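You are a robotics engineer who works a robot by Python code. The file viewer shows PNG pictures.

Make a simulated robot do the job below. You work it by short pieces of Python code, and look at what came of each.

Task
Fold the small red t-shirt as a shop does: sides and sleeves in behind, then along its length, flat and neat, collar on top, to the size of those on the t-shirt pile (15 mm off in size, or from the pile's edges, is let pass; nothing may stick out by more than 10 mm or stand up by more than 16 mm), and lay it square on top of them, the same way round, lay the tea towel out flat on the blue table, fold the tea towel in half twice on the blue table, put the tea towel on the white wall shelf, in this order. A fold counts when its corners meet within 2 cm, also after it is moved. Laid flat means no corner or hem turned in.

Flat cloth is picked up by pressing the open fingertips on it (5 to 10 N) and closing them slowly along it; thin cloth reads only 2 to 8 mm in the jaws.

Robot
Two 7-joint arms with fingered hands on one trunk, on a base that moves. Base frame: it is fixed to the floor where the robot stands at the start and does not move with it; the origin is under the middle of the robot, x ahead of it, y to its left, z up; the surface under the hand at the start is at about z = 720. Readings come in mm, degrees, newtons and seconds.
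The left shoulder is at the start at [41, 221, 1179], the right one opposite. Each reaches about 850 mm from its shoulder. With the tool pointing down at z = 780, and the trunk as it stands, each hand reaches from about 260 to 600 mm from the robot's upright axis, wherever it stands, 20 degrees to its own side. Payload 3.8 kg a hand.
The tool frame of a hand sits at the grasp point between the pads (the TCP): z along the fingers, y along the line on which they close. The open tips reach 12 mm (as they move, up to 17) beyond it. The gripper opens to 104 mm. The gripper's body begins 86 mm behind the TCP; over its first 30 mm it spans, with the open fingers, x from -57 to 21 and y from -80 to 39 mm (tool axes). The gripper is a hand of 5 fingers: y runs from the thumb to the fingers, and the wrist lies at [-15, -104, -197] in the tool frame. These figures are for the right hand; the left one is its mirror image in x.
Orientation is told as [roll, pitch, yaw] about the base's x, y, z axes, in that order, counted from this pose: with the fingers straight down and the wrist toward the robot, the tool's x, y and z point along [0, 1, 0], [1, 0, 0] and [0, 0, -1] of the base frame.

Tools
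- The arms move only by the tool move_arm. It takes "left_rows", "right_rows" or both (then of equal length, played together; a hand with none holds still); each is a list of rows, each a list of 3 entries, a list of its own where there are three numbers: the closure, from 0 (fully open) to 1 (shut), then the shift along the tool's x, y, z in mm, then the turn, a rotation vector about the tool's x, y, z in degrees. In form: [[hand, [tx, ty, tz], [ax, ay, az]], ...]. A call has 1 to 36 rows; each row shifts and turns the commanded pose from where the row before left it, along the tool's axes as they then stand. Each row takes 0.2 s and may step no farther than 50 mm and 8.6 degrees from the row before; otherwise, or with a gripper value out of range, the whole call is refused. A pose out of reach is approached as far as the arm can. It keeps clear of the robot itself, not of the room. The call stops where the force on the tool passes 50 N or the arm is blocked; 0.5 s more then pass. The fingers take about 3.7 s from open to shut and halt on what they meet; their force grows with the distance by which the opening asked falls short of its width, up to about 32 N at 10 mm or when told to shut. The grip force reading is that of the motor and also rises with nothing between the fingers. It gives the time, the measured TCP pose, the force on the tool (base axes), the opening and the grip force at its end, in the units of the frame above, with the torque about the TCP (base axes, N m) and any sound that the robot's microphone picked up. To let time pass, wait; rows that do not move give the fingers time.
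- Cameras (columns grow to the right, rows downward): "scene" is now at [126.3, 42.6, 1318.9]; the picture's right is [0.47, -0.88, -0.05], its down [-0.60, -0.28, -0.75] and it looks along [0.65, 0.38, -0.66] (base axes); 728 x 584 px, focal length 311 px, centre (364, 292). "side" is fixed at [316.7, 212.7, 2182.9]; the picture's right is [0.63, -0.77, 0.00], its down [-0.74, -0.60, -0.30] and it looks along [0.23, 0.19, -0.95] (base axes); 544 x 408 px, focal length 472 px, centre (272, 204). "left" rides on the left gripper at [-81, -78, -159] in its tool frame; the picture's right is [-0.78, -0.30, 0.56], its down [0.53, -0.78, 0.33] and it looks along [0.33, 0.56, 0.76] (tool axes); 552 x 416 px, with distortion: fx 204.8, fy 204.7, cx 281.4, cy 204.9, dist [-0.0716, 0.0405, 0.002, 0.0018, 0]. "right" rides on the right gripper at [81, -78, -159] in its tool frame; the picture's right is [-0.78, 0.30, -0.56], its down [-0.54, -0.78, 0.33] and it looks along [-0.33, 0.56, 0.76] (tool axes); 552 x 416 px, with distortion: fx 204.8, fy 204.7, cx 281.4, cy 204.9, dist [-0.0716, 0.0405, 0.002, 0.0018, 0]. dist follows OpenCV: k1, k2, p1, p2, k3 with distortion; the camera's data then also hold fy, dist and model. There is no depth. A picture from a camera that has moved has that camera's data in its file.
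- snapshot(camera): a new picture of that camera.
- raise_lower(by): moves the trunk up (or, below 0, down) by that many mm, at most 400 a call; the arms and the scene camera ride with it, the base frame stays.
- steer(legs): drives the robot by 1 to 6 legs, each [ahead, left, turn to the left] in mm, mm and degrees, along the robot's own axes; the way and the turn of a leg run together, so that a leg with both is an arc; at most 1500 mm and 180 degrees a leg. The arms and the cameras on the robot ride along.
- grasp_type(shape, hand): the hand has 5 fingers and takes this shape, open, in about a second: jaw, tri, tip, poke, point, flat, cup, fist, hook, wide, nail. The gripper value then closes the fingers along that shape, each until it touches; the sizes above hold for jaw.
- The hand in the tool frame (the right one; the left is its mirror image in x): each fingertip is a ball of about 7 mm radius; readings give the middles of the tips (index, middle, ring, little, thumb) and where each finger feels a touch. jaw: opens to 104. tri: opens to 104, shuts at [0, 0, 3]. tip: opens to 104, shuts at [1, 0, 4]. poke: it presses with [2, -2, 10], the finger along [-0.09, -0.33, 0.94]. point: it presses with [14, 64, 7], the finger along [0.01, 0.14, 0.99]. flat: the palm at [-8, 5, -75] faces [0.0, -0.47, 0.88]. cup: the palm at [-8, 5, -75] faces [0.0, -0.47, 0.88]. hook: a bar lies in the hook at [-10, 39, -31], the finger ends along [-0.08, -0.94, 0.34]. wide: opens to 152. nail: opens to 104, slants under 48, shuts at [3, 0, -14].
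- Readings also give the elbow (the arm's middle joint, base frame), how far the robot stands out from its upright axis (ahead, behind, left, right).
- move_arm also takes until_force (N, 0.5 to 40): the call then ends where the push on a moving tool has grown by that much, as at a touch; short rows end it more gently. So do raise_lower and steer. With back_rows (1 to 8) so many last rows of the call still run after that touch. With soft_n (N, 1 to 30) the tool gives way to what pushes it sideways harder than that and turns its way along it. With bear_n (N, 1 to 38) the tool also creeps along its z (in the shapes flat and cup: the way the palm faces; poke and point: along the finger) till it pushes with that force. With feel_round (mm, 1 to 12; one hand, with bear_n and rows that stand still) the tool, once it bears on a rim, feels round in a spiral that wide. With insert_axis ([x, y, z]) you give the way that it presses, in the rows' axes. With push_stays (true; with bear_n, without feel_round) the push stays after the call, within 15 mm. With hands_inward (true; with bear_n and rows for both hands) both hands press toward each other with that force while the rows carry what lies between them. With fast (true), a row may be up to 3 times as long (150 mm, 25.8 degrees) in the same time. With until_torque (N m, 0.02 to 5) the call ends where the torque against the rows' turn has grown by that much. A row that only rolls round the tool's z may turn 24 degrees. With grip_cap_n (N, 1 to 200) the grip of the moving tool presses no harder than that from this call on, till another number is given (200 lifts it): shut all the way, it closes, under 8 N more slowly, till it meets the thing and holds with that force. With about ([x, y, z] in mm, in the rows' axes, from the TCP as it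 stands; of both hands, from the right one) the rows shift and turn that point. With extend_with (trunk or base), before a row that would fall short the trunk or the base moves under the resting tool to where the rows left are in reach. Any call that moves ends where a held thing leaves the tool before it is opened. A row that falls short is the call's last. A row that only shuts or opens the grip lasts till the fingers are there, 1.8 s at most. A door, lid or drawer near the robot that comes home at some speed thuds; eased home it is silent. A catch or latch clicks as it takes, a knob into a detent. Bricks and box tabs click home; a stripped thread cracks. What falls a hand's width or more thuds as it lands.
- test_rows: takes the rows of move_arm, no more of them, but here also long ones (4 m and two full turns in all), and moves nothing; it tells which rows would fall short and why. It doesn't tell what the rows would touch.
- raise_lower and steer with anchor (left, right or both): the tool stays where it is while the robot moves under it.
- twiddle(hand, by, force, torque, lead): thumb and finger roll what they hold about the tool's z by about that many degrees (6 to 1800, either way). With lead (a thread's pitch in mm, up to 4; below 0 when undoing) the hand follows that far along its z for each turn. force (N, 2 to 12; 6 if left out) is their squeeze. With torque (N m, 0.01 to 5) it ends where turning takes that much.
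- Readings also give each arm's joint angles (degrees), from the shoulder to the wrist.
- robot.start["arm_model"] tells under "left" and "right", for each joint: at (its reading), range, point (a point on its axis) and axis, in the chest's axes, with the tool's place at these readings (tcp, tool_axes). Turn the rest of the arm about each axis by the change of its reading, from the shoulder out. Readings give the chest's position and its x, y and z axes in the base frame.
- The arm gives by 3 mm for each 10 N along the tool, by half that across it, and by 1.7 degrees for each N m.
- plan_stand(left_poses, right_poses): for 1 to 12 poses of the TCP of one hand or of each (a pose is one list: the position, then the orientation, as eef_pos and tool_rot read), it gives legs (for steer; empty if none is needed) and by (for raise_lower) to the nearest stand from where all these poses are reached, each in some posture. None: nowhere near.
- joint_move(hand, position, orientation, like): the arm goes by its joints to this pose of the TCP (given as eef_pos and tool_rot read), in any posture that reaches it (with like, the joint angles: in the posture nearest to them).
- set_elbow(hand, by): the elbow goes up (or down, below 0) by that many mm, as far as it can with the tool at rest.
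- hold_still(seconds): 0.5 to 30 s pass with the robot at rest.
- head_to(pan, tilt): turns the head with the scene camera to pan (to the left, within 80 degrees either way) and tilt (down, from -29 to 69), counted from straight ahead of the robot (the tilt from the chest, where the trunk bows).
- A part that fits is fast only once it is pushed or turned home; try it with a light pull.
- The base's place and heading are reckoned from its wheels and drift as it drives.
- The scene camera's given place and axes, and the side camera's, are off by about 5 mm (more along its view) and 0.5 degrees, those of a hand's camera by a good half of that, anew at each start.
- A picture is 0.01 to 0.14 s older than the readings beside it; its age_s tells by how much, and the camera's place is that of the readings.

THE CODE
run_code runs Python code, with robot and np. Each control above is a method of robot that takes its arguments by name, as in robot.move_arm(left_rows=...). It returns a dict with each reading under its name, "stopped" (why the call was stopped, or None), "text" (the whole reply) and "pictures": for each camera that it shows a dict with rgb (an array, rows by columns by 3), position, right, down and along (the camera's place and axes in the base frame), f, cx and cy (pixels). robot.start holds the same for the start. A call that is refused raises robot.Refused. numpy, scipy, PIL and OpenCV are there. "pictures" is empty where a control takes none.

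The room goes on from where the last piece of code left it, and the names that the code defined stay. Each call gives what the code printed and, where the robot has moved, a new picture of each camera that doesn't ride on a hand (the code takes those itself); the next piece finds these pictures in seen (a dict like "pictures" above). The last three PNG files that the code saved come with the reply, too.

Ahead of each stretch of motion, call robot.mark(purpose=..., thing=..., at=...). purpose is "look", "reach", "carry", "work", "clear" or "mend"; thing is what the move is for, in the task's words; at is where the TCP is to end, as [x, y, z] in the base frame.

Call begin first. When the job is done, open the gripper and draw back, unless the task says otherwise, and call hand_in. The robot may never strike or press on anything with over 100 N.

Request:
begin()

```text
The code runs in /workdir/runs/start0.
time: 0.0
left_eef_pos: [342.0, 389.5, 1280.5]
left_tool_rot: [0.3, -0.4, -0.2]
left_force: [0.0, 0.0, 0.0]
left_moment: [0.0, 0.0, 0.0]
left_grip_width: 103.7
left_grip_force: 0.0
left_shape: jaw
left_fingertips: [[-6.0, 58.4, 2.4], [10.9, 58.5, 4.8], [27.7, 60.5, 0.1], [42.6, 57.0, -18.7], [-0.2, -59.0, 2.5]]
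left_joint angles: [157.2, 86.9, -94.4, 111.1, 98.3, -107.5, 25.1]
left_elbow: [64.9, 511.0, 1217.9]
right_eef_pos: [427.8, 60.2, 1263.5]
right_tool_rot: [0.2, 0.4, -0.1]
right_force: [0.0, 0.0, 0.0]
right_moment: [0.0, 0.0, 0.0]
right_grip_width: 103.7
right_grip_force: 0.0
right_shape: jaw
right_fingertips: [[5.9, 58.4, 3.0], [-10.6, 59.0, 5.0], [-28.5, 58.6, 0.0], [-42.3, 57.3, -18.9], [-0.5, -59.3, 1.8]]
right_joint angles: [154.0, 13.0, -104.5, 90.2, -69.1, 80.9, -106.9]
right_elbow: [202.1, -259.0, 1422.1]
trunk travel left (down, up): [-255.0, 201.0]
robot x, y, heading: [-1.4, 4.6, 0.0]
stands out: [500.0, 320.0, 570.0, 320.0]
chest position: [1.3, 0.1, 1183.5]
chest axes: [[0.9942, 0.0, -0.1073], [0.0, 1.0, -0.0001], [0.1073, 0.0001, 0.9942]]
head pan, tilt: [28.0, 36.0]
at 0 s; pictures: scene, side
```

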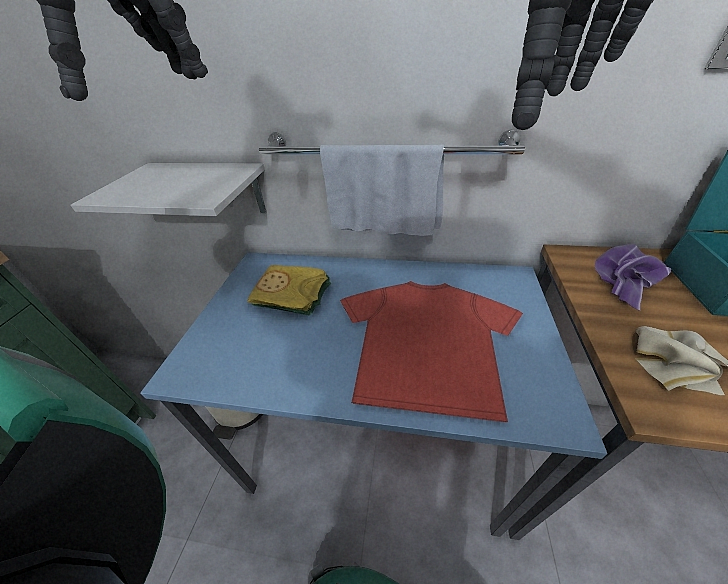

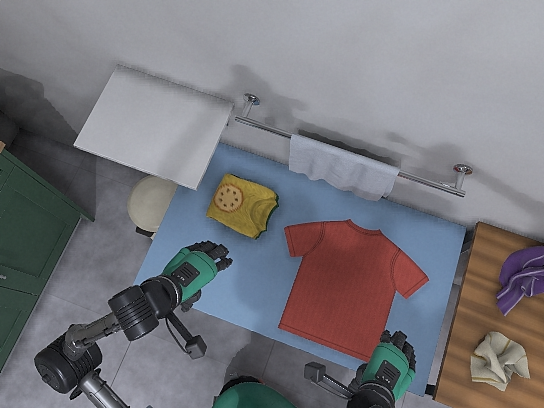

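```python
import numpy as np, cv2, os
from PIL import Image
print(os.getcwd())
print(robot.start.keys())
P=robot.start['pictures']
for k,v in P.items():
    print(k,{a:(b if a!='rgb' else b.shape) for a,b in v.items()})
print(robot.start['arm_model'])
def save(img,name,s=1,crop=None):
    if crop is not None:
        x0,y0,x1,y1=crop; img=img[y0:y1,x0:x1]
    if s!=1: img=cv2.resize(img,None,fx=s,fy=s,interpolation=cv2.INTER_CUBIC)
    Image.fromarray(img).save(name)
save(P['scene']['rgb'],'a.png',3,(130,120,640,480))
save(P['side']['rgb'],'b.png',3,(60,50,544,408))
```

```text
/workdir/runs/start0
dict_keys(['stopped', 'text', 'time', 'left_eef_pos', 'left_tool_rot', 'left_force', 'left_moment', 'left_grip_width', 'left_grip_force', 'left_shape', 'left_fingertips', 'left_joint angles', 'left_elbow', 'right_eef_pos', 'right_tool_rot', 'right_force', 'right_moment', 'right_grip_width', 'right_grip_force', 'right_shape', 'right_fingertips', 'right_joint angles', 'right_elbow', 'trunk travel left (down, up)', 'robot x, y, heading', 'stands out', 'chest position', 'chest axes', 'head pan, tilt', 'pictures', 'arm_model'])
scene {'position': array([ 126.3,   42.6, 1318.9]), 'right': array([ 0.4661, -0.8833, -0.0502]), 'down': array([-0.6032, -0.2758, -0.7484]), 'along': array([ 0.6472,  0.3791, -0.6614]), 'f': 311.1, 'cx': 364.0, 'cy': 292.0, 'age_s': 0.022, 'rgb': (584, 728, 3)}
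right {'position': array([ 351.4,  139.7, 1423.6]), 'right': array([ 0.2976, -0.7797,  0.5509]), 'down': array([-0.7804, -0.5311, -0.33  ]), 'along': array([ 0.5499, -0.3318, -0.7665]), 'f': 204.8, 'cx': 281.4, 'cy': 204.9, 'fy': 204.7, 'dist': array([-0.0716,  0.0405,  0.002 ,  0.0018,  0.    ]), 'model': 'radial', 'age_s': 0.045, 'rgb': (416, 552, 3)}
left {'position': array([ 263. ,  307.6, 1439.1]), 'right': array([-0.2959, -0.7719, -0.5626]), 'down': array([-0.7723,  0.54  , -0.3347]), 'along': array([ 0.5622,  0.3355, -0.7559]), 'f': 204.8, 'cx': 281.4, 'cy': 204.9, 'fy': 204.7, 'dist': array([-0.0716,  0.0405,  0.002 ,  0.0018,  0.    ]), 'model': 'radial', 'age_s': 0.027, 'rgb': (416, 552, 3)}
side {'position': array([ 316.7,  212.7, 2182.9]), 'right': array([ 0.6335, -0.7738,  0.    ]), 'down': array([-0.738 , -0.6042, -0.3004]), 'along': array([ 0.2324,  0.1903, -0.9538]), 'f': 471.7, 'cx': 272.0, 'cy': 204.0, 'age_s': 0.042, 'rgb': (408, 544, 3)}
{'left': {'at': [157.19, 86.95, -94.42, 111.14, 98.27, -107.47, 25.1], 'range': [[-66.0, 170.0], [-23.0, 147.0], [-147.0, 147.0], [2.0, 144.0], [-164.0, 164.0], [-115.0, 115.0], [-172.0, 172.0]], 'point': [[39.8, 151.9, 0.3], [39.8, 220.9, 0.3], [41.6, 308.4, 4.6], [59.3, 511.0, 40.9], [108.7, 495.0, 136.8], [202.0, 403.6, 317.6], [239.9, 403.7, 277.7]], 'axis': [[0.0, -1.0, -0.0001], [-0.9219, -0.0001, 0.3875], [-0.0206, -0.9986, -0.0492], [0.8893, 0.0042, -0.4572], [-0.4186, 0.4097, -0.8105], [-0.3099, -0.9033, -0.2966], [-0.6886, -0.0018, 0.7251]], 'slides': [False, False, False, False, False, False, False], 'tcp': [328.2, 389.2, 133.4], 'tool_axes': [[0.0026, 1.0, 0.005], [0.9935, -0.0032, 0.1136], [0.1136, 0.0046, -0.9935]]}, 'right': {'at': [153.98, 12.96, -104.52, 90.21, -69.09, 80.85, -106.86], 'range': [[-66.0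, 170.0], [-23.0, 147.0], [-147.0, 147.0], [2.0, 144.0], [-164.0, 164.0], [-115.0, 115.0], [-172.0, 172.0]], 'point': [[39.8, -152.2, 0.2], [39.8, -221.3, 0.2], [77.2, -240.9, 76.9], [174.1, -258.8, 258.5], [220.2, -166.3, 293.0], [291.4, 44.3, 311.3], [328.7, 44.4, 270.9]], 'axis': [[0.0, -1.0, -0.0001], [0.8987, 0.0001, -0.4386], [0.4274, -0.2243, 0.8758], [-0.8453, 0.2443, 0.4751], [0.319, 0.9442, 0.082], [-0.7021, 0.2935, -0.6488], [0.6793, 0.0026, -0.7339]], 'slides': [False, False, False, False, False, False, False], 'tcp': [415.2, 60.0, 125.6], 'tool_axes': [[0.0008, 1.0, 0.0043], [0.9949, -0.0013, 0.1009], [0.1009, 0.0042, -0.9949]]}}
at 0 s; pictures: a.png, b.png
```

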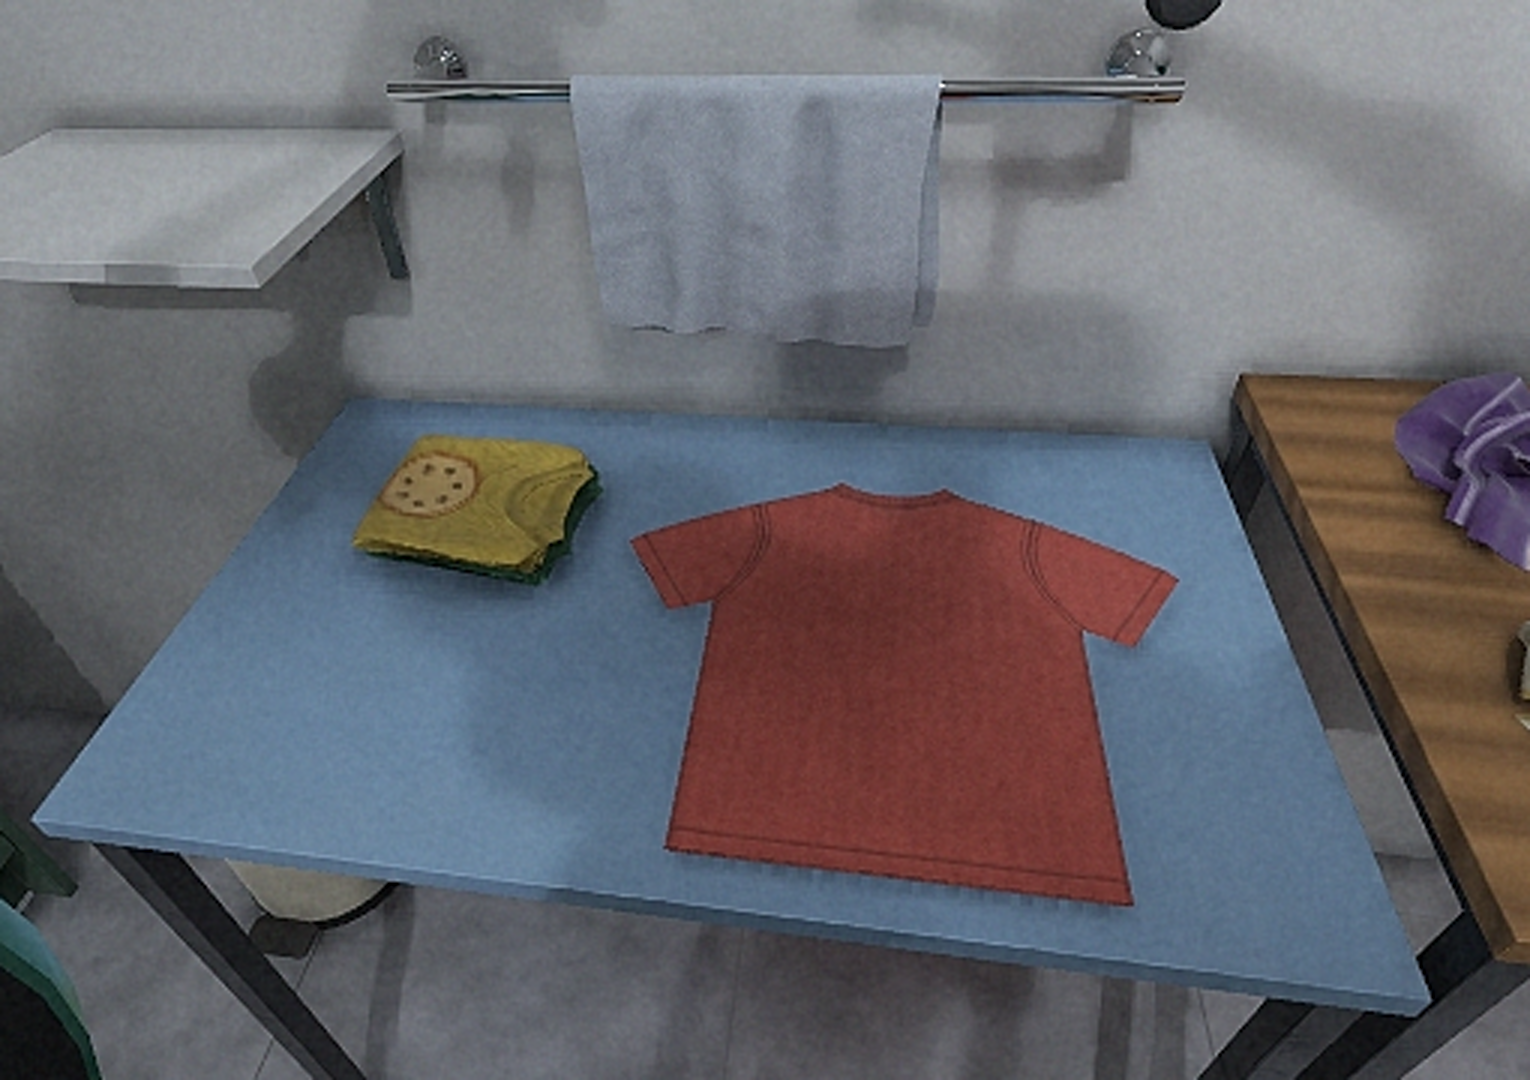

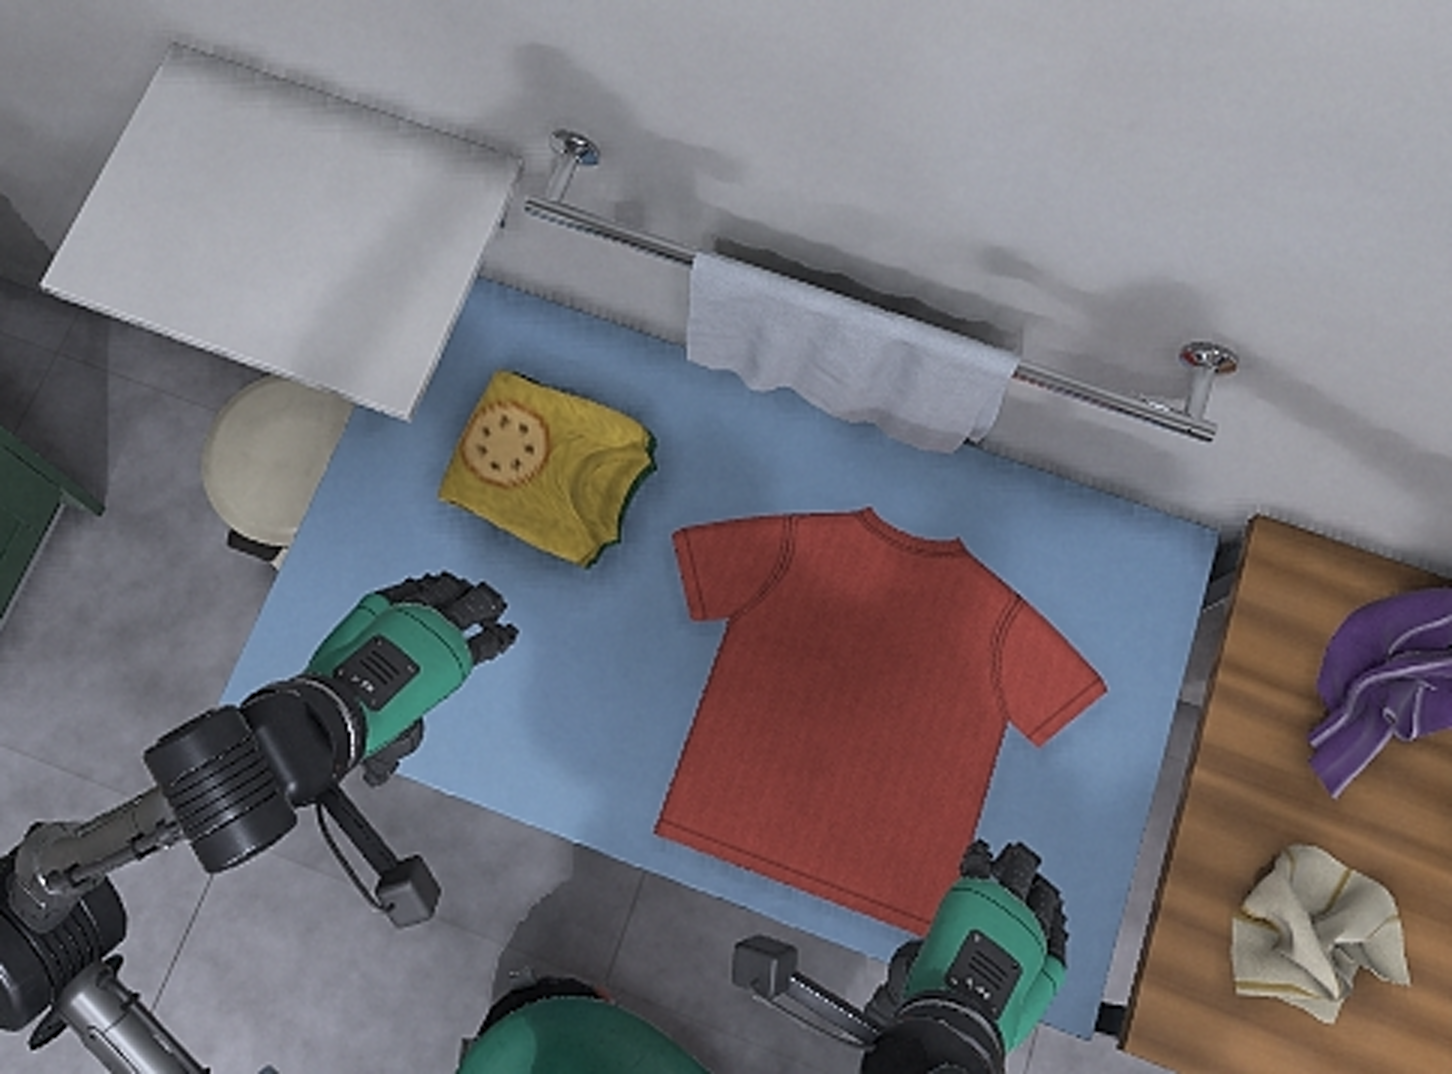

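```python
def proj(c,X):
    X=np.asarray(X,float); d=X-np.array(c['position'])
    x=d@np.array(c['right']); y=d@np.array(c['down']); z=d@np.array(c['along'])
    z=np.where(z>1,z,np.nan)
    x=x/z;y=y/z
    if 'dist' in c:
        k1,k2,p1,p2,k3=c['dist']; r2=x*x+y*y
        k=1+k1*r2+k2*r2*r2+k3*r2**3
        x,y=x*k+2*p1*x*y+p2*(r2+2*x*x), y*k+p1*(r2+2*y*y)+2*p2*x*y
    return np.stack([c['cx']+c['f']*x,c['cy']+c.get('fy',c['f'])*y],-1)
def ray(c,u,v):
    if 'dist' in c:
        K=np.array([[c['f'],0,c['cx']],[0,c.get('fy',c['f']),c['cy']],[0,0,1]])
        x,y=cv2.undistortPointsIter(np.array([[[u,v]]],float),K,np.array(c['dist']),None,None,(3,50,1e-8))[0,0]
    else: x=(u-c['cx'])/c['f']; y=(v-c['cy'])/c['f']
    d=np.array(c['along'])+x*np.array(c['right'])+y*np.array(c['down'])
    return np.array(c['position']),d/np.linalg.norm(d)
def onz(c,u,v,z):
    o,d=ray(c,u,v); return o+d*(z-o[2])/d[2]
def tri(*obs):
    A=np.zeros((3,3));b=np.zeros(3);R=[]
    for c,u,v in obs:
        o,d=ray(c,u,v);M=np.eye(3)-np.outer(d,d);A+=M;b+=M@o;R.append((o,M))
    X=np.linalg.solve(A,b)
    return X.round(1),[round(float(np.linalg.norm(M@(X-o))),1) for o,M in R]
S=P['scene'];D=P['side']
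def s3(u,v): return (S,130+(u+.5)/3-.5,120+(v+.5)/3-.5)
def d3(u,v): return (D,60+(u+.5)/3-.5,50+(v+.5)/3-.5)
pairs={'hemL':((667,849),(655,831)),'slLtop':((631,541),(673,533)),'slLbot':((669,607),(693,621)),'slRtop':((1179,579),(1107,689)),'slRbot':((1135,647),(1040,746)),'neckL':((842,484),(870,507)),'neckR':((946,489),(960,538)),'tabFR':((1211,442),(1218,530)),'tabNR':((1430,1000),(1091,1037)),
'railL':((388,90),(527,205)),'railR':((1185,88),(1215,432)),'shelfNR':((252,268),(408,417)),'shelfFR':((402,129),(522,160)),'towTL':((572,76),(695,254)),'towTR':((941,77),(1020,352)),'towBL':((607,322),(688,357)),'towBR':((907,345),(955,452)),'pileNL':((353,543),(440,497)),'pileFL':((420,436),(497,373)),'woodFL':((1241,376),(1254,516))}
for k,(a,b) in pairs.items():
    print(k,tri(s3(*a),d3(*b)),onz(*s3(*a),720).round(),onz(*d3(*b),720).round())
save(P['left']['rgb'],'a.png',2);save(P['right']['rgb'],'b.png',2)
save(S['rgb'],'c.png',5,(540,130,728,460))
```

```text
hemL (array([386.4, 243.4, 734.6]), [2.6, 2.6]) [395. 246. 720.] [386. 246. 720.]
slLtop (array([633.7, 420.4, 740.8]), [2.3, 2.3]) [653. 432. 720.] [637. 425. 720.]
slLbot (array([572.6, 345.2, 746.4]), [2.1, 2.1]) [595. 357. 720.] [576. 349. 720.]
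slRtop (array([783.3, -24.4, 745.4]), [2.9, 2.9]) [813. -30. 720.] [791. -26. 720.]
slRbot (array([693.5,  -4.3, 743.7]), [2.8, 2.8]) [718.  -9. 720.] [699.  -5. 720.]
neckL (array([787.2, 276.1, 742.3]), [2.9, 2.9]) [814. 282. 720.] [793. 280. 720.]
neckR (array([818.7, 183.4, 744.2]), [2.2, 2.2]) [849. 187. 720.] [826. 185. 720.]
tabFR (array([999.5, -25.3, 739.7]), [5.3, 5.3]) [1031.  -33.  720.] [1008.  -23.  720.]
tabNR (array([ 499.3, -196.5,  737.9]), [2.1, 2.1]) [ 511. -206.  720.] [ 502. -199.  720.]
railL (array([ 703.5,  649.8, 1091. ]), [1.2, 1.2]) [1645. 1636.  720.] [834. 799. 720.]
railR (array([ 903. ,   79.2, 1089.4]), [3.6, 3.6]) [2159.  129.  720.] [1100.   39.  720.]
shelfNR (array([ 506. ,  619.7, 1032.7]), [2.3, 2.3]) [ 924. 1247.  720.] [555. 732. 720.]
shelfFR (array([ 755.9,  703.3, 1036.6]), [3.4, 3.4]) [1467. 1438.  720.] [874. 842. 720.]
towTL (array([ 755.7,  505.7, 1099.9]), [2.6, 2.6]) [1853. 1304.  720.] [908. 611. 720.]
towTR (array([ 857.9,  243.2, 1094.5]), [2.8, 2.8]) [2084.  572.  720.] [1043.  257.  720.]
towBL (array([750. , 499.4, 887.9]), [2.5, 2.5]) [995. 675. 720.] [804. 539. 720.]
towBR (array([840.2, 240.5, 874.9]), [1.3, 1.3]) [1090.  308.  720.] [902. 245. 720.]
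pileNL (array([504.7, 629.6, 765.8]), [1.9, 1.9]) [538. 677. 720.] [509. 644. 720.]
pileFL (array([644.6, 669.9, 777.1]), [2.8, 2.8]) [701. 734. 720.] [656. 690. 720.]
woodFL (array([996.7, -30.5, 819.3]), [3.4, 3.4]) [1171.  -49.  720.] [1046.  -45.  720.]
at 0 s; pictures: a.png, b.png, c.png
```

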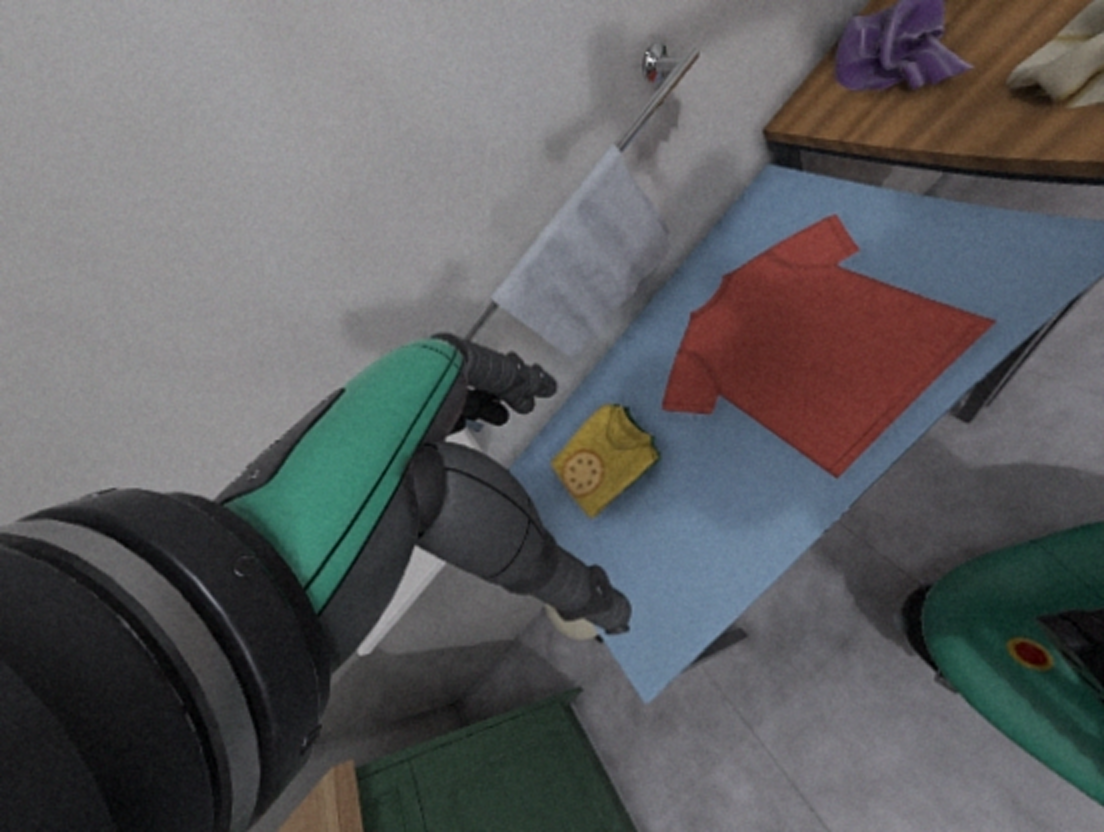

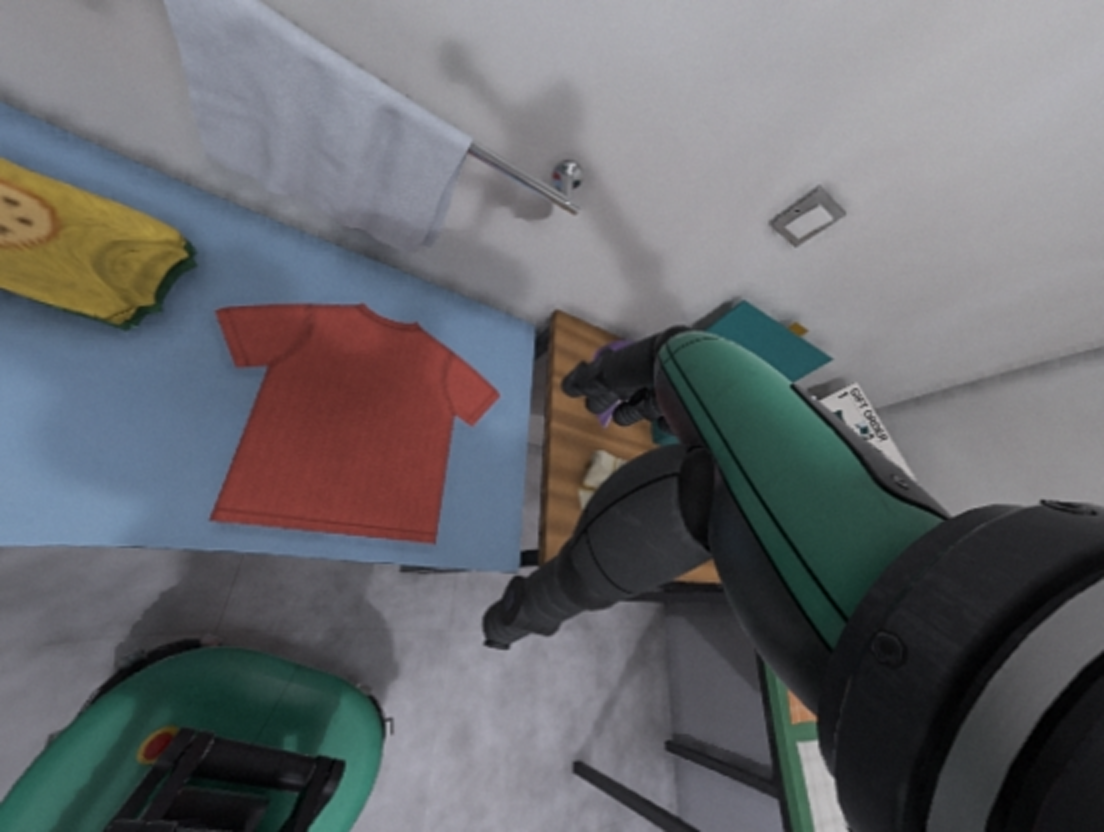

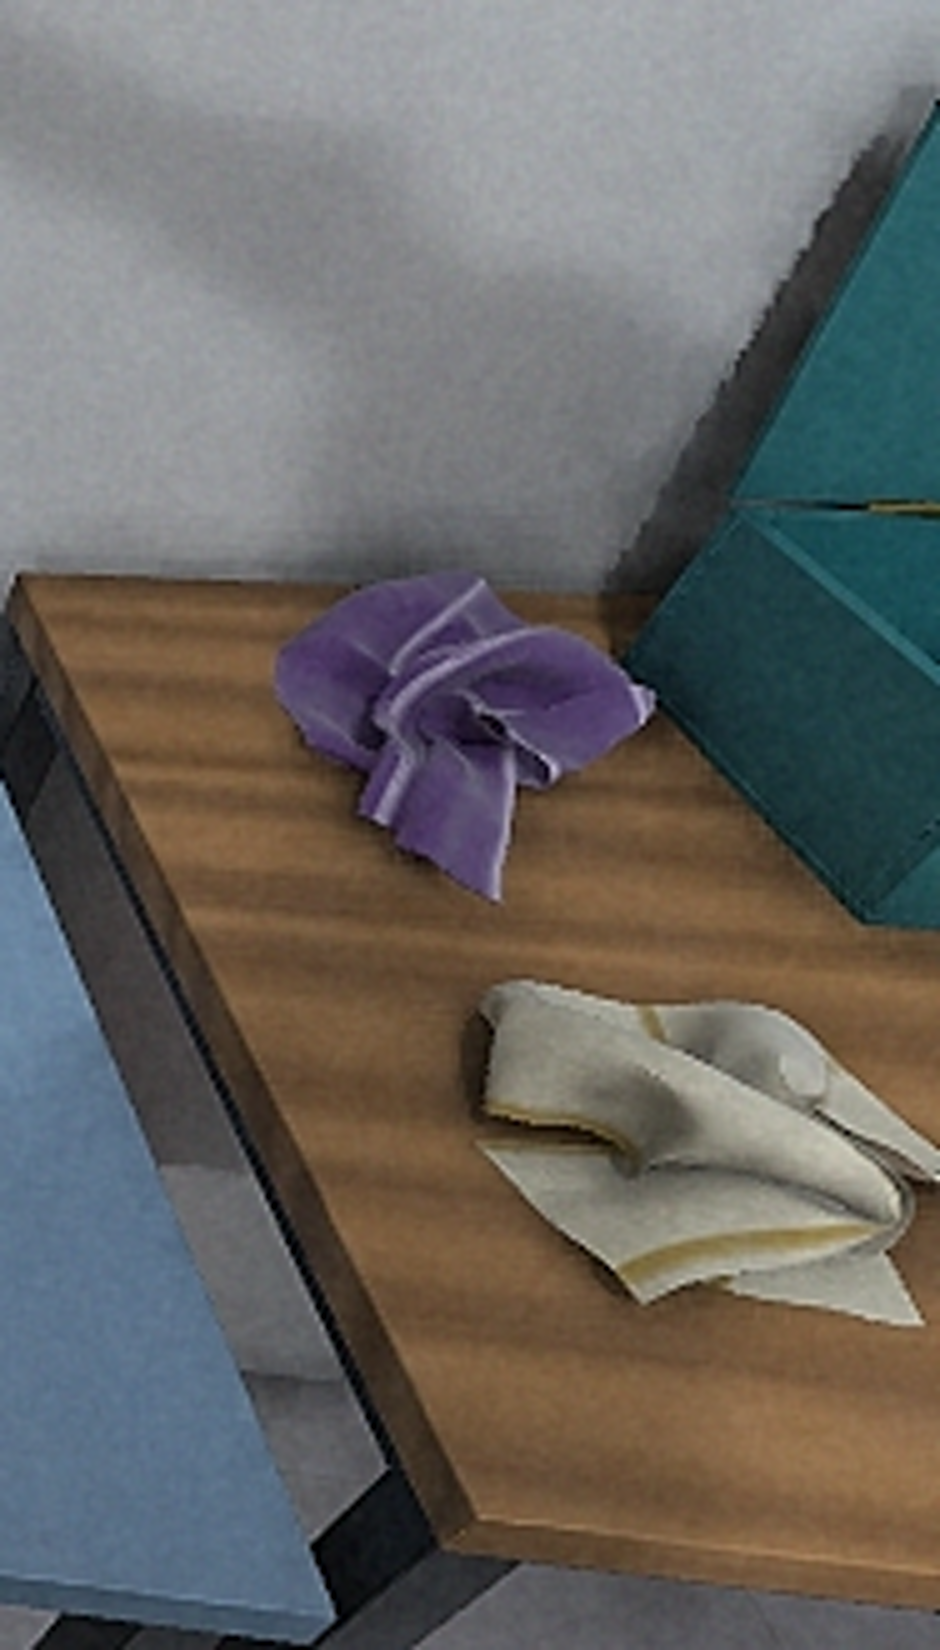

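```python
import time,datetime
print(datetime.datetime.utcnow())
TH=np.radians(19.3)
def Rz(a): c,s=np.cos(a),np.sin(a); return np.array([[c,-s,0],[s,c,0],[0,0,1.]])
RT=Rz(TH)
def T2B(p): return np.asarray(p,float)@RT.T
def B2T(p): return np.asarray(p,float)@RT
def top(c,z,ur=(380,960),vr=(-400,600),s=1.5,grid=50,img=None):
    us=ur[1]-(np.arange(int((ur[1]-ur[0])*s))+.5)/s; vs=vr[1]-(np.arange(int((vr[1]-vr[0])*s))+.5)/s
    U,V=np.meshgrid(us,vs,indexing='ij')
    X=T2B(np.stack([U,V,np.full_like(U,z)],-1))
    m=np.nan_to_num(proj(c,X),nan=-99).astype(np.float32)
    im=cv2.remap(c['rgb'] if img is None else img,m[...,0],m[...,1],cv2.INTER_CUBIC)
    if grid:
        o=im.copy()
        for u in range(int(np.ceil(ur[0]/grid))*grid,ur[1],grid):
            y=int((ur[1]-u)*s); cv2.line(o,(0,y),(im.shape[1],y),(255,255,255),1); cv2.putText(im,str(u),(2,y-2),0,.45,(255,255,0),1);cv2.putText(o,str(u),(2,y-2),0,.45,(255,255,0),1)
        for v in range(int(np.ceil(vr[0]/grid))*grid,vr[1],grid):
            x=int((vr[1]-v)*s); cv2.line(o,(x,0),(x,im.shape[0]),(255,255,255),1); cv2.putText(im,str(v),(x+2,12),0,.45,(255,255,0),1);cv2.putText(o,str(v),(x+2,12),0,.45,(255,255,0),1)
        im=cv2.addWeighted(im,.75,o,.25,0)
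    return im
def avg(cam,n=6):
    L=[robot.snapshot(camera=cam)['pictures'][cam] for i in range(n)]
    c=dict(L[-1]); c['rgb']=np.mean([l['rgb'] for l in L],0).round().astype(np.uint8); return c
C0={k:avg(k,4) for k in ['scene','side','left','right']}
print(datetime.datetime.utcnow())
L=C0['left'];R=C0['right']
def l2(u,v): return (L,(u+.5)/2-.5,(v+.5)/2-.5)
def r2(u,v): return (R,(u+.5)/2-.5,(v+.5)/2-.5)
h={'hemL':((838,477),(210,519)),'slLtop':((663,409),(217,311)),'slLbot':((713,413),(236,366)),'slRtop':((836,214),(499,395)),'slRbot':((859,249),(472,426))}
for k,(a,b) in h.items():
    print(k,tri(l2(*a),r2(*b)),tri(l2(*a),r2(*b),s3(*pairs[k][0]),d3(*pairs[k][1])))
save(top(C0['scene'],730),'a.png');save(top(C0['side'],730),'b.png');save(top(C0['right'],730),'c.png')
```

```text
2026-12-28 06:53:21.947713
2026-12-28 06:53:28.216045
hemL (array([388.7, 248. , 772.5]), [3.7, 3.7]) (array([389.8, 246.5, 735.8]), [9.0, 6.1, 5.4, 5.2])
slLtop (array([626.5, 414.1, 773. ]), [4.1, 4.1]) (array([635.2, 420.2, 746.7]), [8.8, 2.9, 5.2, 4.2])
slLbot (array([566.2, 343.9, 781.1]), [2.5, 2.5]) (array([574.4, 346.8, 751.4]), [7.3, 5.0, 5.6, 3.9])
slRtop (array([760.9,  -4. , 781.1]), [2.6, 2.6]) (array([785.6, -20.7, 743.8]), [5.3, 7.7, 6.7, 2.3])
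slRbot (array([681. ,  13.1, 774. ]), [3.3, 3.3]) (array([697.1,  -0.8, 741.5]), [6.9, 6.6, 6.6, 3.5])
at 0 s; pictures: a.png, b.png, c.png
```

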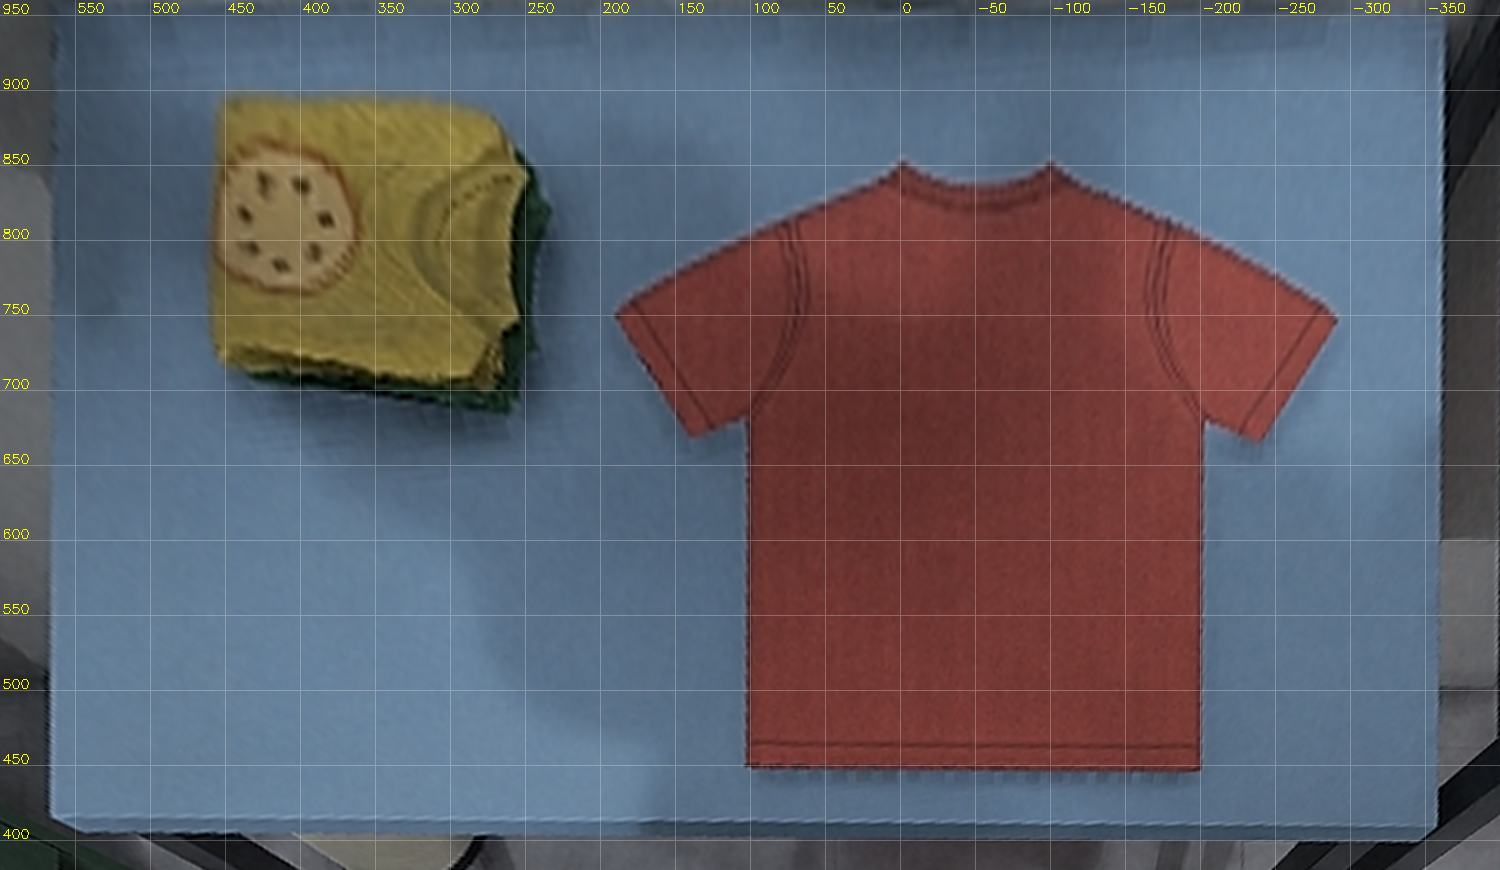

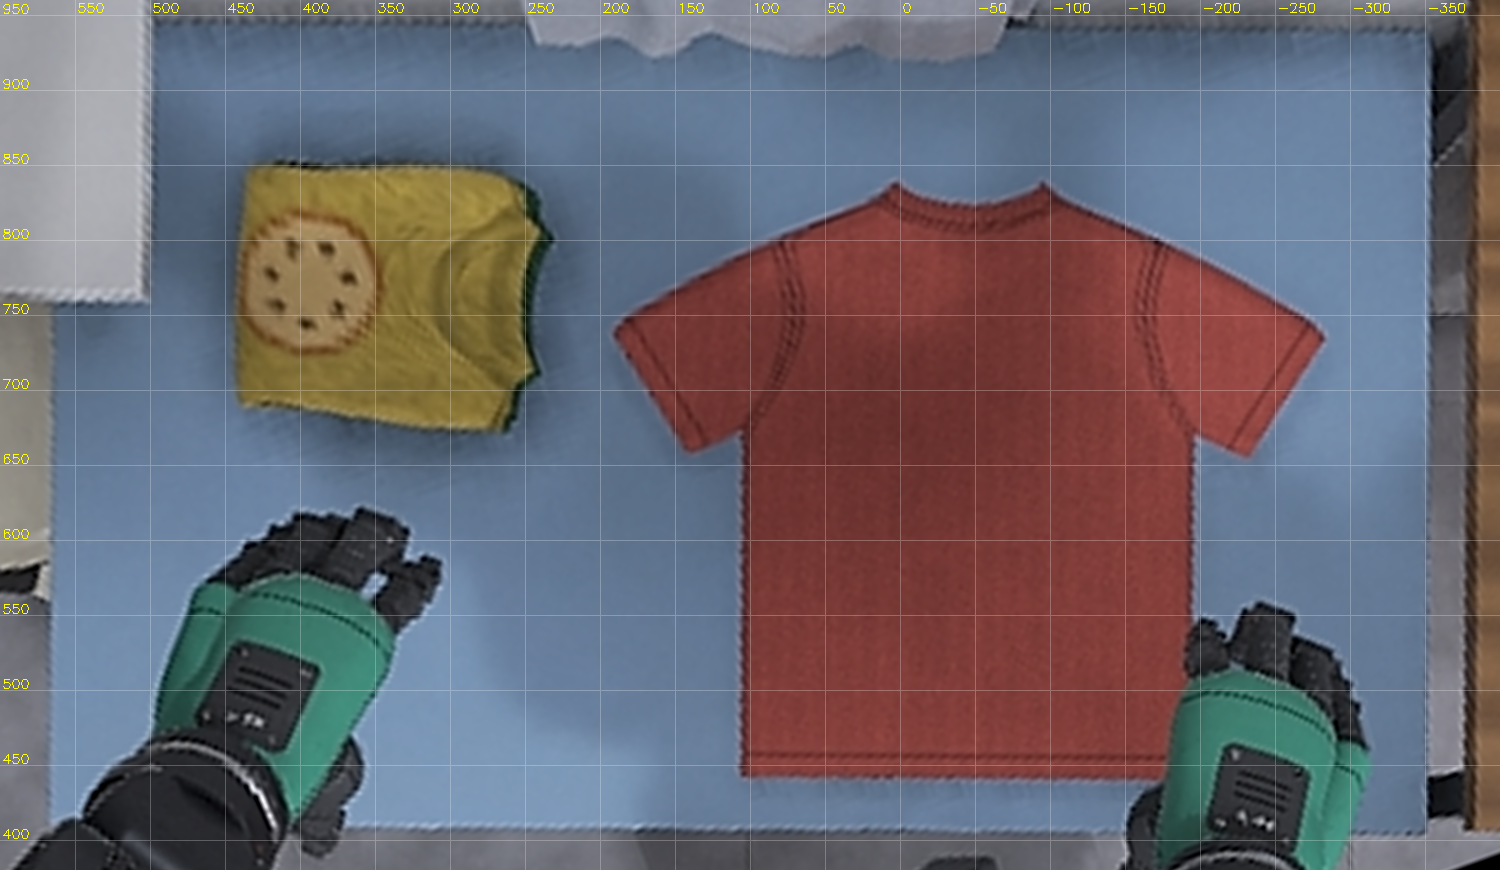

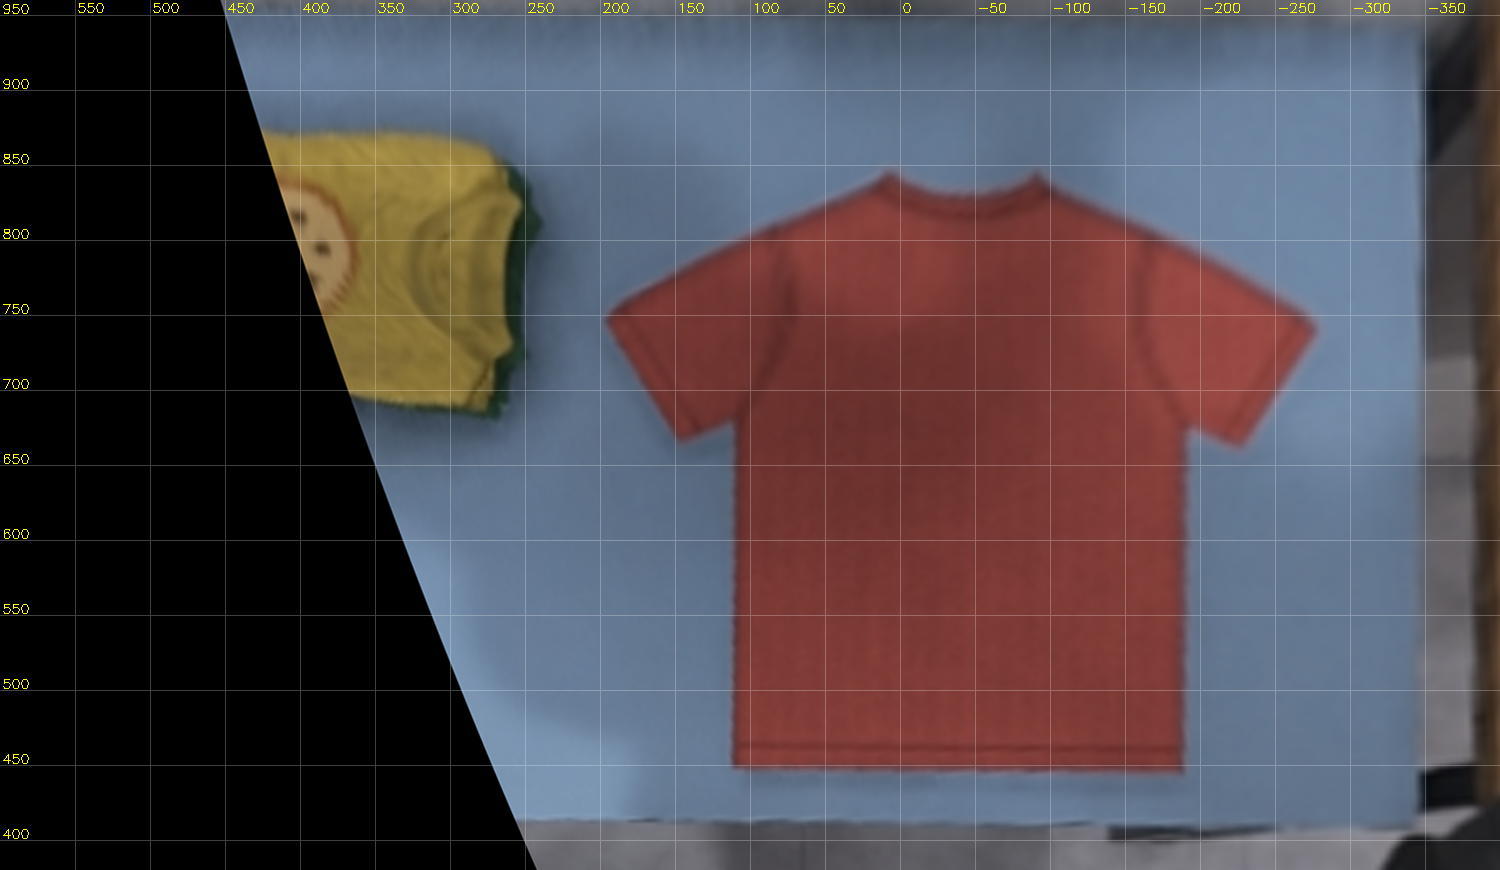

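```python
from scipy.spatial.transform import Rotation as Rot
from scipy.optimize import least_squares
R0=np.array([[0,1,0],[1,0,0],[0,0,-1.]]).T
def rpy2R(r): return Rot.from_euler('xyz',r,degrees=True).as_matrix()@R0
def R2rpy(R): return Rot.from_matrix(R@R0.T).as_euler('xyz',degrees=True)
AM=robot.start['arm_model']
def fk(h,q,pts=False):
    m=AM[h];R=np.eye(3);t=np.zeros(3);PP=[];AX=[]
    for i in range(7):
        a=np.array(m['axis'][i]);p=np.array(m['point'][i])
        PP.append(R@p+t);AX.append(R@a)
        th=np.radians(q[i]-m['at'][i]);K=np.array([[0,-a[2],a[1]],[a[2],0,-a[0]],[-a[1],a[0],0]])
        Ri=np.eye(3)+np.sin(th)*K+(1-np.cos(th))*K@K
        t=R@(p-Ri@p)+t;R=R@Ri
    X=R@np.array(m['tcp'])+t;Rt=R@np.array(m['tool_axes']).T
    return (X,Rt,np.array(PP),np.array(AX)) if pts else (X,Rt)
st=robot.start
def chest(s): return np.array(s['chest position']),np.array(s['chest axes']).T
cp,cR=chest(st)
for h in ['left','right']:
    X,Rt,PP,AX=fk(h,st[h+'_joint angles'],True)
    print(cR@X+cp,R2rpy(cR@Rt)); print(((PP-X)@Rt).round(), (AX[6]@Rt).round(2))
def ik(h,X,R,cp,cR,q0,n=60,wm=0.02):
    Xc=cR.T@(np.array(X)-cp);Rc=cR.T@R
    lo,hi=np.array(AM[h]['range']).T;q=np.clip(np.array(q0,float),lo+1,hi-1)
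    for it in range(n):
        x,r,PP,AX=fk(h,q,True)
        e=np.r_[(Xc-x)/300,Rot.from_matrix(Rc@r.T).as_rotvec()]
        J=np.r_[np.cross(AX,x-PP).T/300,AX.T]
        mid=(lo+hi)/2;hw=(hi-lo)/2
        g=-((q-mid)/hw)**7*0.3
        Jp=J.T@np.linalg.inv(J@J.T+1e-3*np.eye(6))
        dq=Jp@e+(np.eye(7)-Jp@J)@g*(1 if it<n-8 else 0)
        dq*=min(1,0.3/(np.abs(dq).max()+1e-9))
        q=np.clip(q+np.degrees(dq),lo+1,hi-1)
    x,r=fk(h,q)
    return q,np.linalg.norm(Xc-x),np.degrees(np.linalg.norm(Rot.from_matrix(Rc@r.T).as_rotvec())),min((q-lo).min(),(hi-q).min())
def TR(roll=0,pitch=0,yaw=0):
    # tool orientation in the table frame: yaw first, then tilt about table v (pitch) and u (roll)
    return Rot.from_euler('x',roll,degrees=True).as_matrix()@Rot.from_euler('y',pitch,degrees=True).as_matrix()@Rz(np.radians(yaw))@R0
def poseB(p,R): return list(T2B(p).round(1))+list(R2rpy(RT@R).round(1))
Lp=[poseB([715,155,735],TR(-40)),poseB([715,-75,740],TR(45)),poseB([475,-185,735],TR(40)),poseB([475,-75,735],TR(-45)),poseB([800,15,735],TR(0,35,-80)),poseB([480,15,735],TR(0,-45,-80))]
Rp=[poseB([475,95,735],TR(-40)),poseB([475,-15,735],TR(45)),poseB([715,-245,735],TR(40)),poseB([715,-15,740],TR(-45)),poseB([800,-105,735],TR(0,35,80)),poseB([480,-105,735],TR(0,-45,80))]
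r=robot.plan_stand(left_poses=[list(map(float,p)) for p in Lp],right_poses=[list(map(float,p)) for p in Rp]);print(r)
```

```text
[ 341.83859073  389.20348563 1281.15632106] [ 0.2659777  -0.35352651 -0.1997778 ]
[[-239. -301.   99.]
 [-170. -301.   99.]
 [ -82. -299.   95.]
 [ 121. -278.   62.]
 [ 105. -218.  -28.]
 [  15. -105. -197.]
 [  15.  -71. -153.]] [ 0.  -0.6 -0.8]
[ 427.57548807   59.79393873 1264.22323897] [ 0.22103986  0.34722331 -0.0795844 ]
[[-213. -386.   86.]
 [-282. -386.   86.]
 [-301. -341.   13.]
 [-318. -226. -158.]
 [-226. -177. -187.]
 [ -15. -104. -197.]
 [ -15.  -71. -153.]] [-0.   0.6  0.8]
{'stopped': None, 'text': 'legs: None\nby: None', 'legs': None, 'by': None, 'pictures': {}}
at 0 s; pictures: scene, side
```

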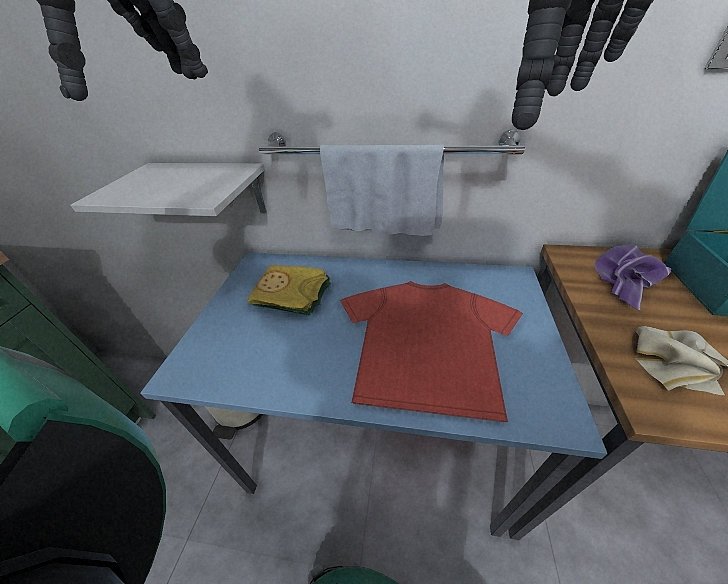

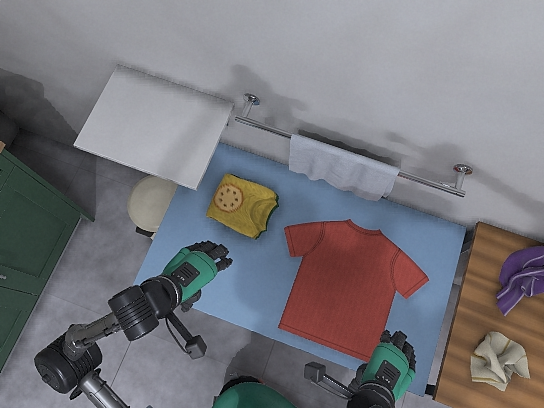

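```python
rng=np.random.default_rng(0)
SEED={'left':[[20,30,-20,90,0,0,0],[40,50,-60,80,60,-20,20],[30,40,-40,90,-60,20,-20],[60,70,-90,80,90,-50,25]],
      'right':[[20,30,-20,90,0,0,0],[40,50,-60,80,60,-20,20],[30,40,-40,90,-60,20,-20],[60,70,-90,80,90,-50,25]]}
def chestT(u0,v0,zc,tilt=6.2,yaw=0):
    return np.array([u0,v0,zc]),Rz(np.radians(yaw))@Rot.from_euler('y',tilt,degrees=True).as_matrix()
def best(h,X,R,cp,cR,seeds=None):
    out=[]
    for s in seeds or SEED[h]:
        q,e,a,m=ik(h,X,R,cp,cR,s,40)
        out.append((e+3*a-0.02*m,q,e,a,m))
    return min(out,key=lambda t:t[0])[1:]
PL=[([715,155,735],TR(-40)),([715,-75,740],TR(45)),([475,-185,735],TR(40)),([475,-75,735],TR(-45)),([800,15,735],TR(0,0,-70)),([800,15,735],TR(0,30,-70)),([480,15,735],TR(0,-45,-70))]
for u0,zc in [(100,1183),(170,1183),(100,1080),(170,1080),(220,1183),(220,1100)]:
    c,r=chestT(u0,-45,zc);print(u0,zc)
    for X,R_ in PL:
        q,e,a,m=best('left',X,R_,c,r);print('  ',X,q.round(),round(e),round(a),round(m))
save(top(C0['right'],250,ur=(-400,600),vr=(-500,500),s=1),'a.png')
save(C0['right']['rgb'],'b.png',4,(0,280,260,416))
save(C0['left']['rgb'],'c.png',4,(400,220,552,416))
```

```text
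100 1183
   [715, 155, 735] [ 46.  38. -54.  58. 104. -30.  -6.] 0 0 56
   [715, -75, 740] [  67.  -16. -101.   20.   21.  -79.   53.] 124 8 7
   [475, -185, 735] [  47.  -22.  -93.   45.   -1. -105.   66.] 80 7 1
   [475, -75, 735] [ 21.  41. -66. 110.  -4. -29. 101.] 0 0 34
   [800, 15, 735] [  78.    7. -110.   24.  -33.   45.  103.] 61 3 22
   [800, 15, 735] [ 73.  -2. -68.   6. 103. -78. -62.] 155 4 4
   [480, 15, 735] [ -7.  40. -41. 117. -12. -17. -12.] 0 0 27
170 1183
   [715, 155, 735] [ 25.  44. -36.  79.  85. -31.   7.] 0 0 65
   [715, -75, 740] [ 61. -22. -91.  21.   7. -82.  54.] 59 5 1
   [475, -185, 735] [  40.  -22.  -95.   56.   -5. -114.   69.] 46 4 1
   [475, -75, 735] [-10.  33. -42. 119.  -0. -29.  72.] 0 0 25
   [800, 15, 735] [ 70.   2. -72.  14. 106. -54. -77.] 0 0 12
   [800, 15, 735] [ 73.   1. -80.  11. 114. -73. -61.] 73 7 9
   [480, 15, 735] [-25.  38. -34. 124. -22. -14. -14.] 0 0 20
100 1080
   [715, 155, 735] [ 50.  49. -54.  76.  91. -35.  17.] 0 0 68
   [715, -75, 740] [ 75. -22. -91.   3.  19. -71.  40.] 158 9 1
   [475, -185, 735] [  76.  -22. -106.   64.   39. -114.   78.] 47 5 1
   [475, -75, 735] [ 36.  50. -72. 127.   6. -42. 106.] 0 0 17
   [800, 15, 735] [  90.    5. -125.   22.  -19.   54.  106.] 34 2 20
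   [800, 15, 735] [ 80.  10. -75.  28. 108. -74. -49.] 98 12 26
   [480, 15, 735] [ -1.  50. -41. 136.  -4. -33. -10.] 0 0 8
170 1080
   [715, 155, 735] [ 41.  61. -53.  95.  86. -29.  28.] 0 0 49
   [715, -75, 740] [ 77. -13. -99.  52.  27. -99.  56.] 0 0 10
   [475, -185, 735] [  81.  -22. -113.   74.   53. -114.   92.] 63 6 1
   [475, -75, 735] [ 28.  53. -75. 137.  -8. -47. 112.] 0 0 7
   [800, 15, 735] [ 76.  19. -75.  49.  99. -57. -52.] 0 0 42
   [800, 15, 735] [ 82.  -1. -76.   7. 111. -86. -57.] 63 2 5
   [480, 15, 735] [ 36.  66. -92. 143. -38. -45.  35.] 5 1 1
220 1183
   [715, 155, 735] [ 14.  49. -32.  91.  81. -28.  13.] 0 0 53
   [715, -75, 740] [ 60. -15. -95.  47.   9. -96.  60.] 0 0 8
   [475, -185, 735] [  32.  -22.  -95.   61.  -13. -114.   69.] 31 2 1
   [475, -75, 735] [-33.  17. -27. 123.  15. -28.  35.] 0 0 21
   [800, 15, 735] [ 66.  23. -81.  55.  99. -45. -53.] 0 0 46
   [800, 15, 735] [ 72.   0. -76.  10. 110. -76. -62.] 42 3 8
   [480, 15, 735] [-38.  34. -29. 127. -29.  -9. -16.] 0 0 17
220 1100
   [715, 155, 735] [ 55.  71. -79. 104.  85. -14.  36.] 0 0 40
   [715, -75, 740] [  78.  -11. -106.   64.   33. -104.   66.] 0 0 11
   [475, -185, 735] [   4.  -22.  -70.   76.  -66. -113.   37.] 62 7 1
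   [475, -75, 735] [-16.  41. -45. 139.  -9. -41.  82.] 0 0 5
   [800, 15, 735] [ 71.  29. -77.  68.  94. -52. -42.] 0 0 52
   [800, 15, 735] [ 79.  -1. -73.   8. 107. -85. -58.] 24 1 6
   [480, 15, 735] [ 26.  66. -94. 143. -52. -48.  38.] 5 1 1
at 0 s; pictures: a.png, b.png, c.png
```

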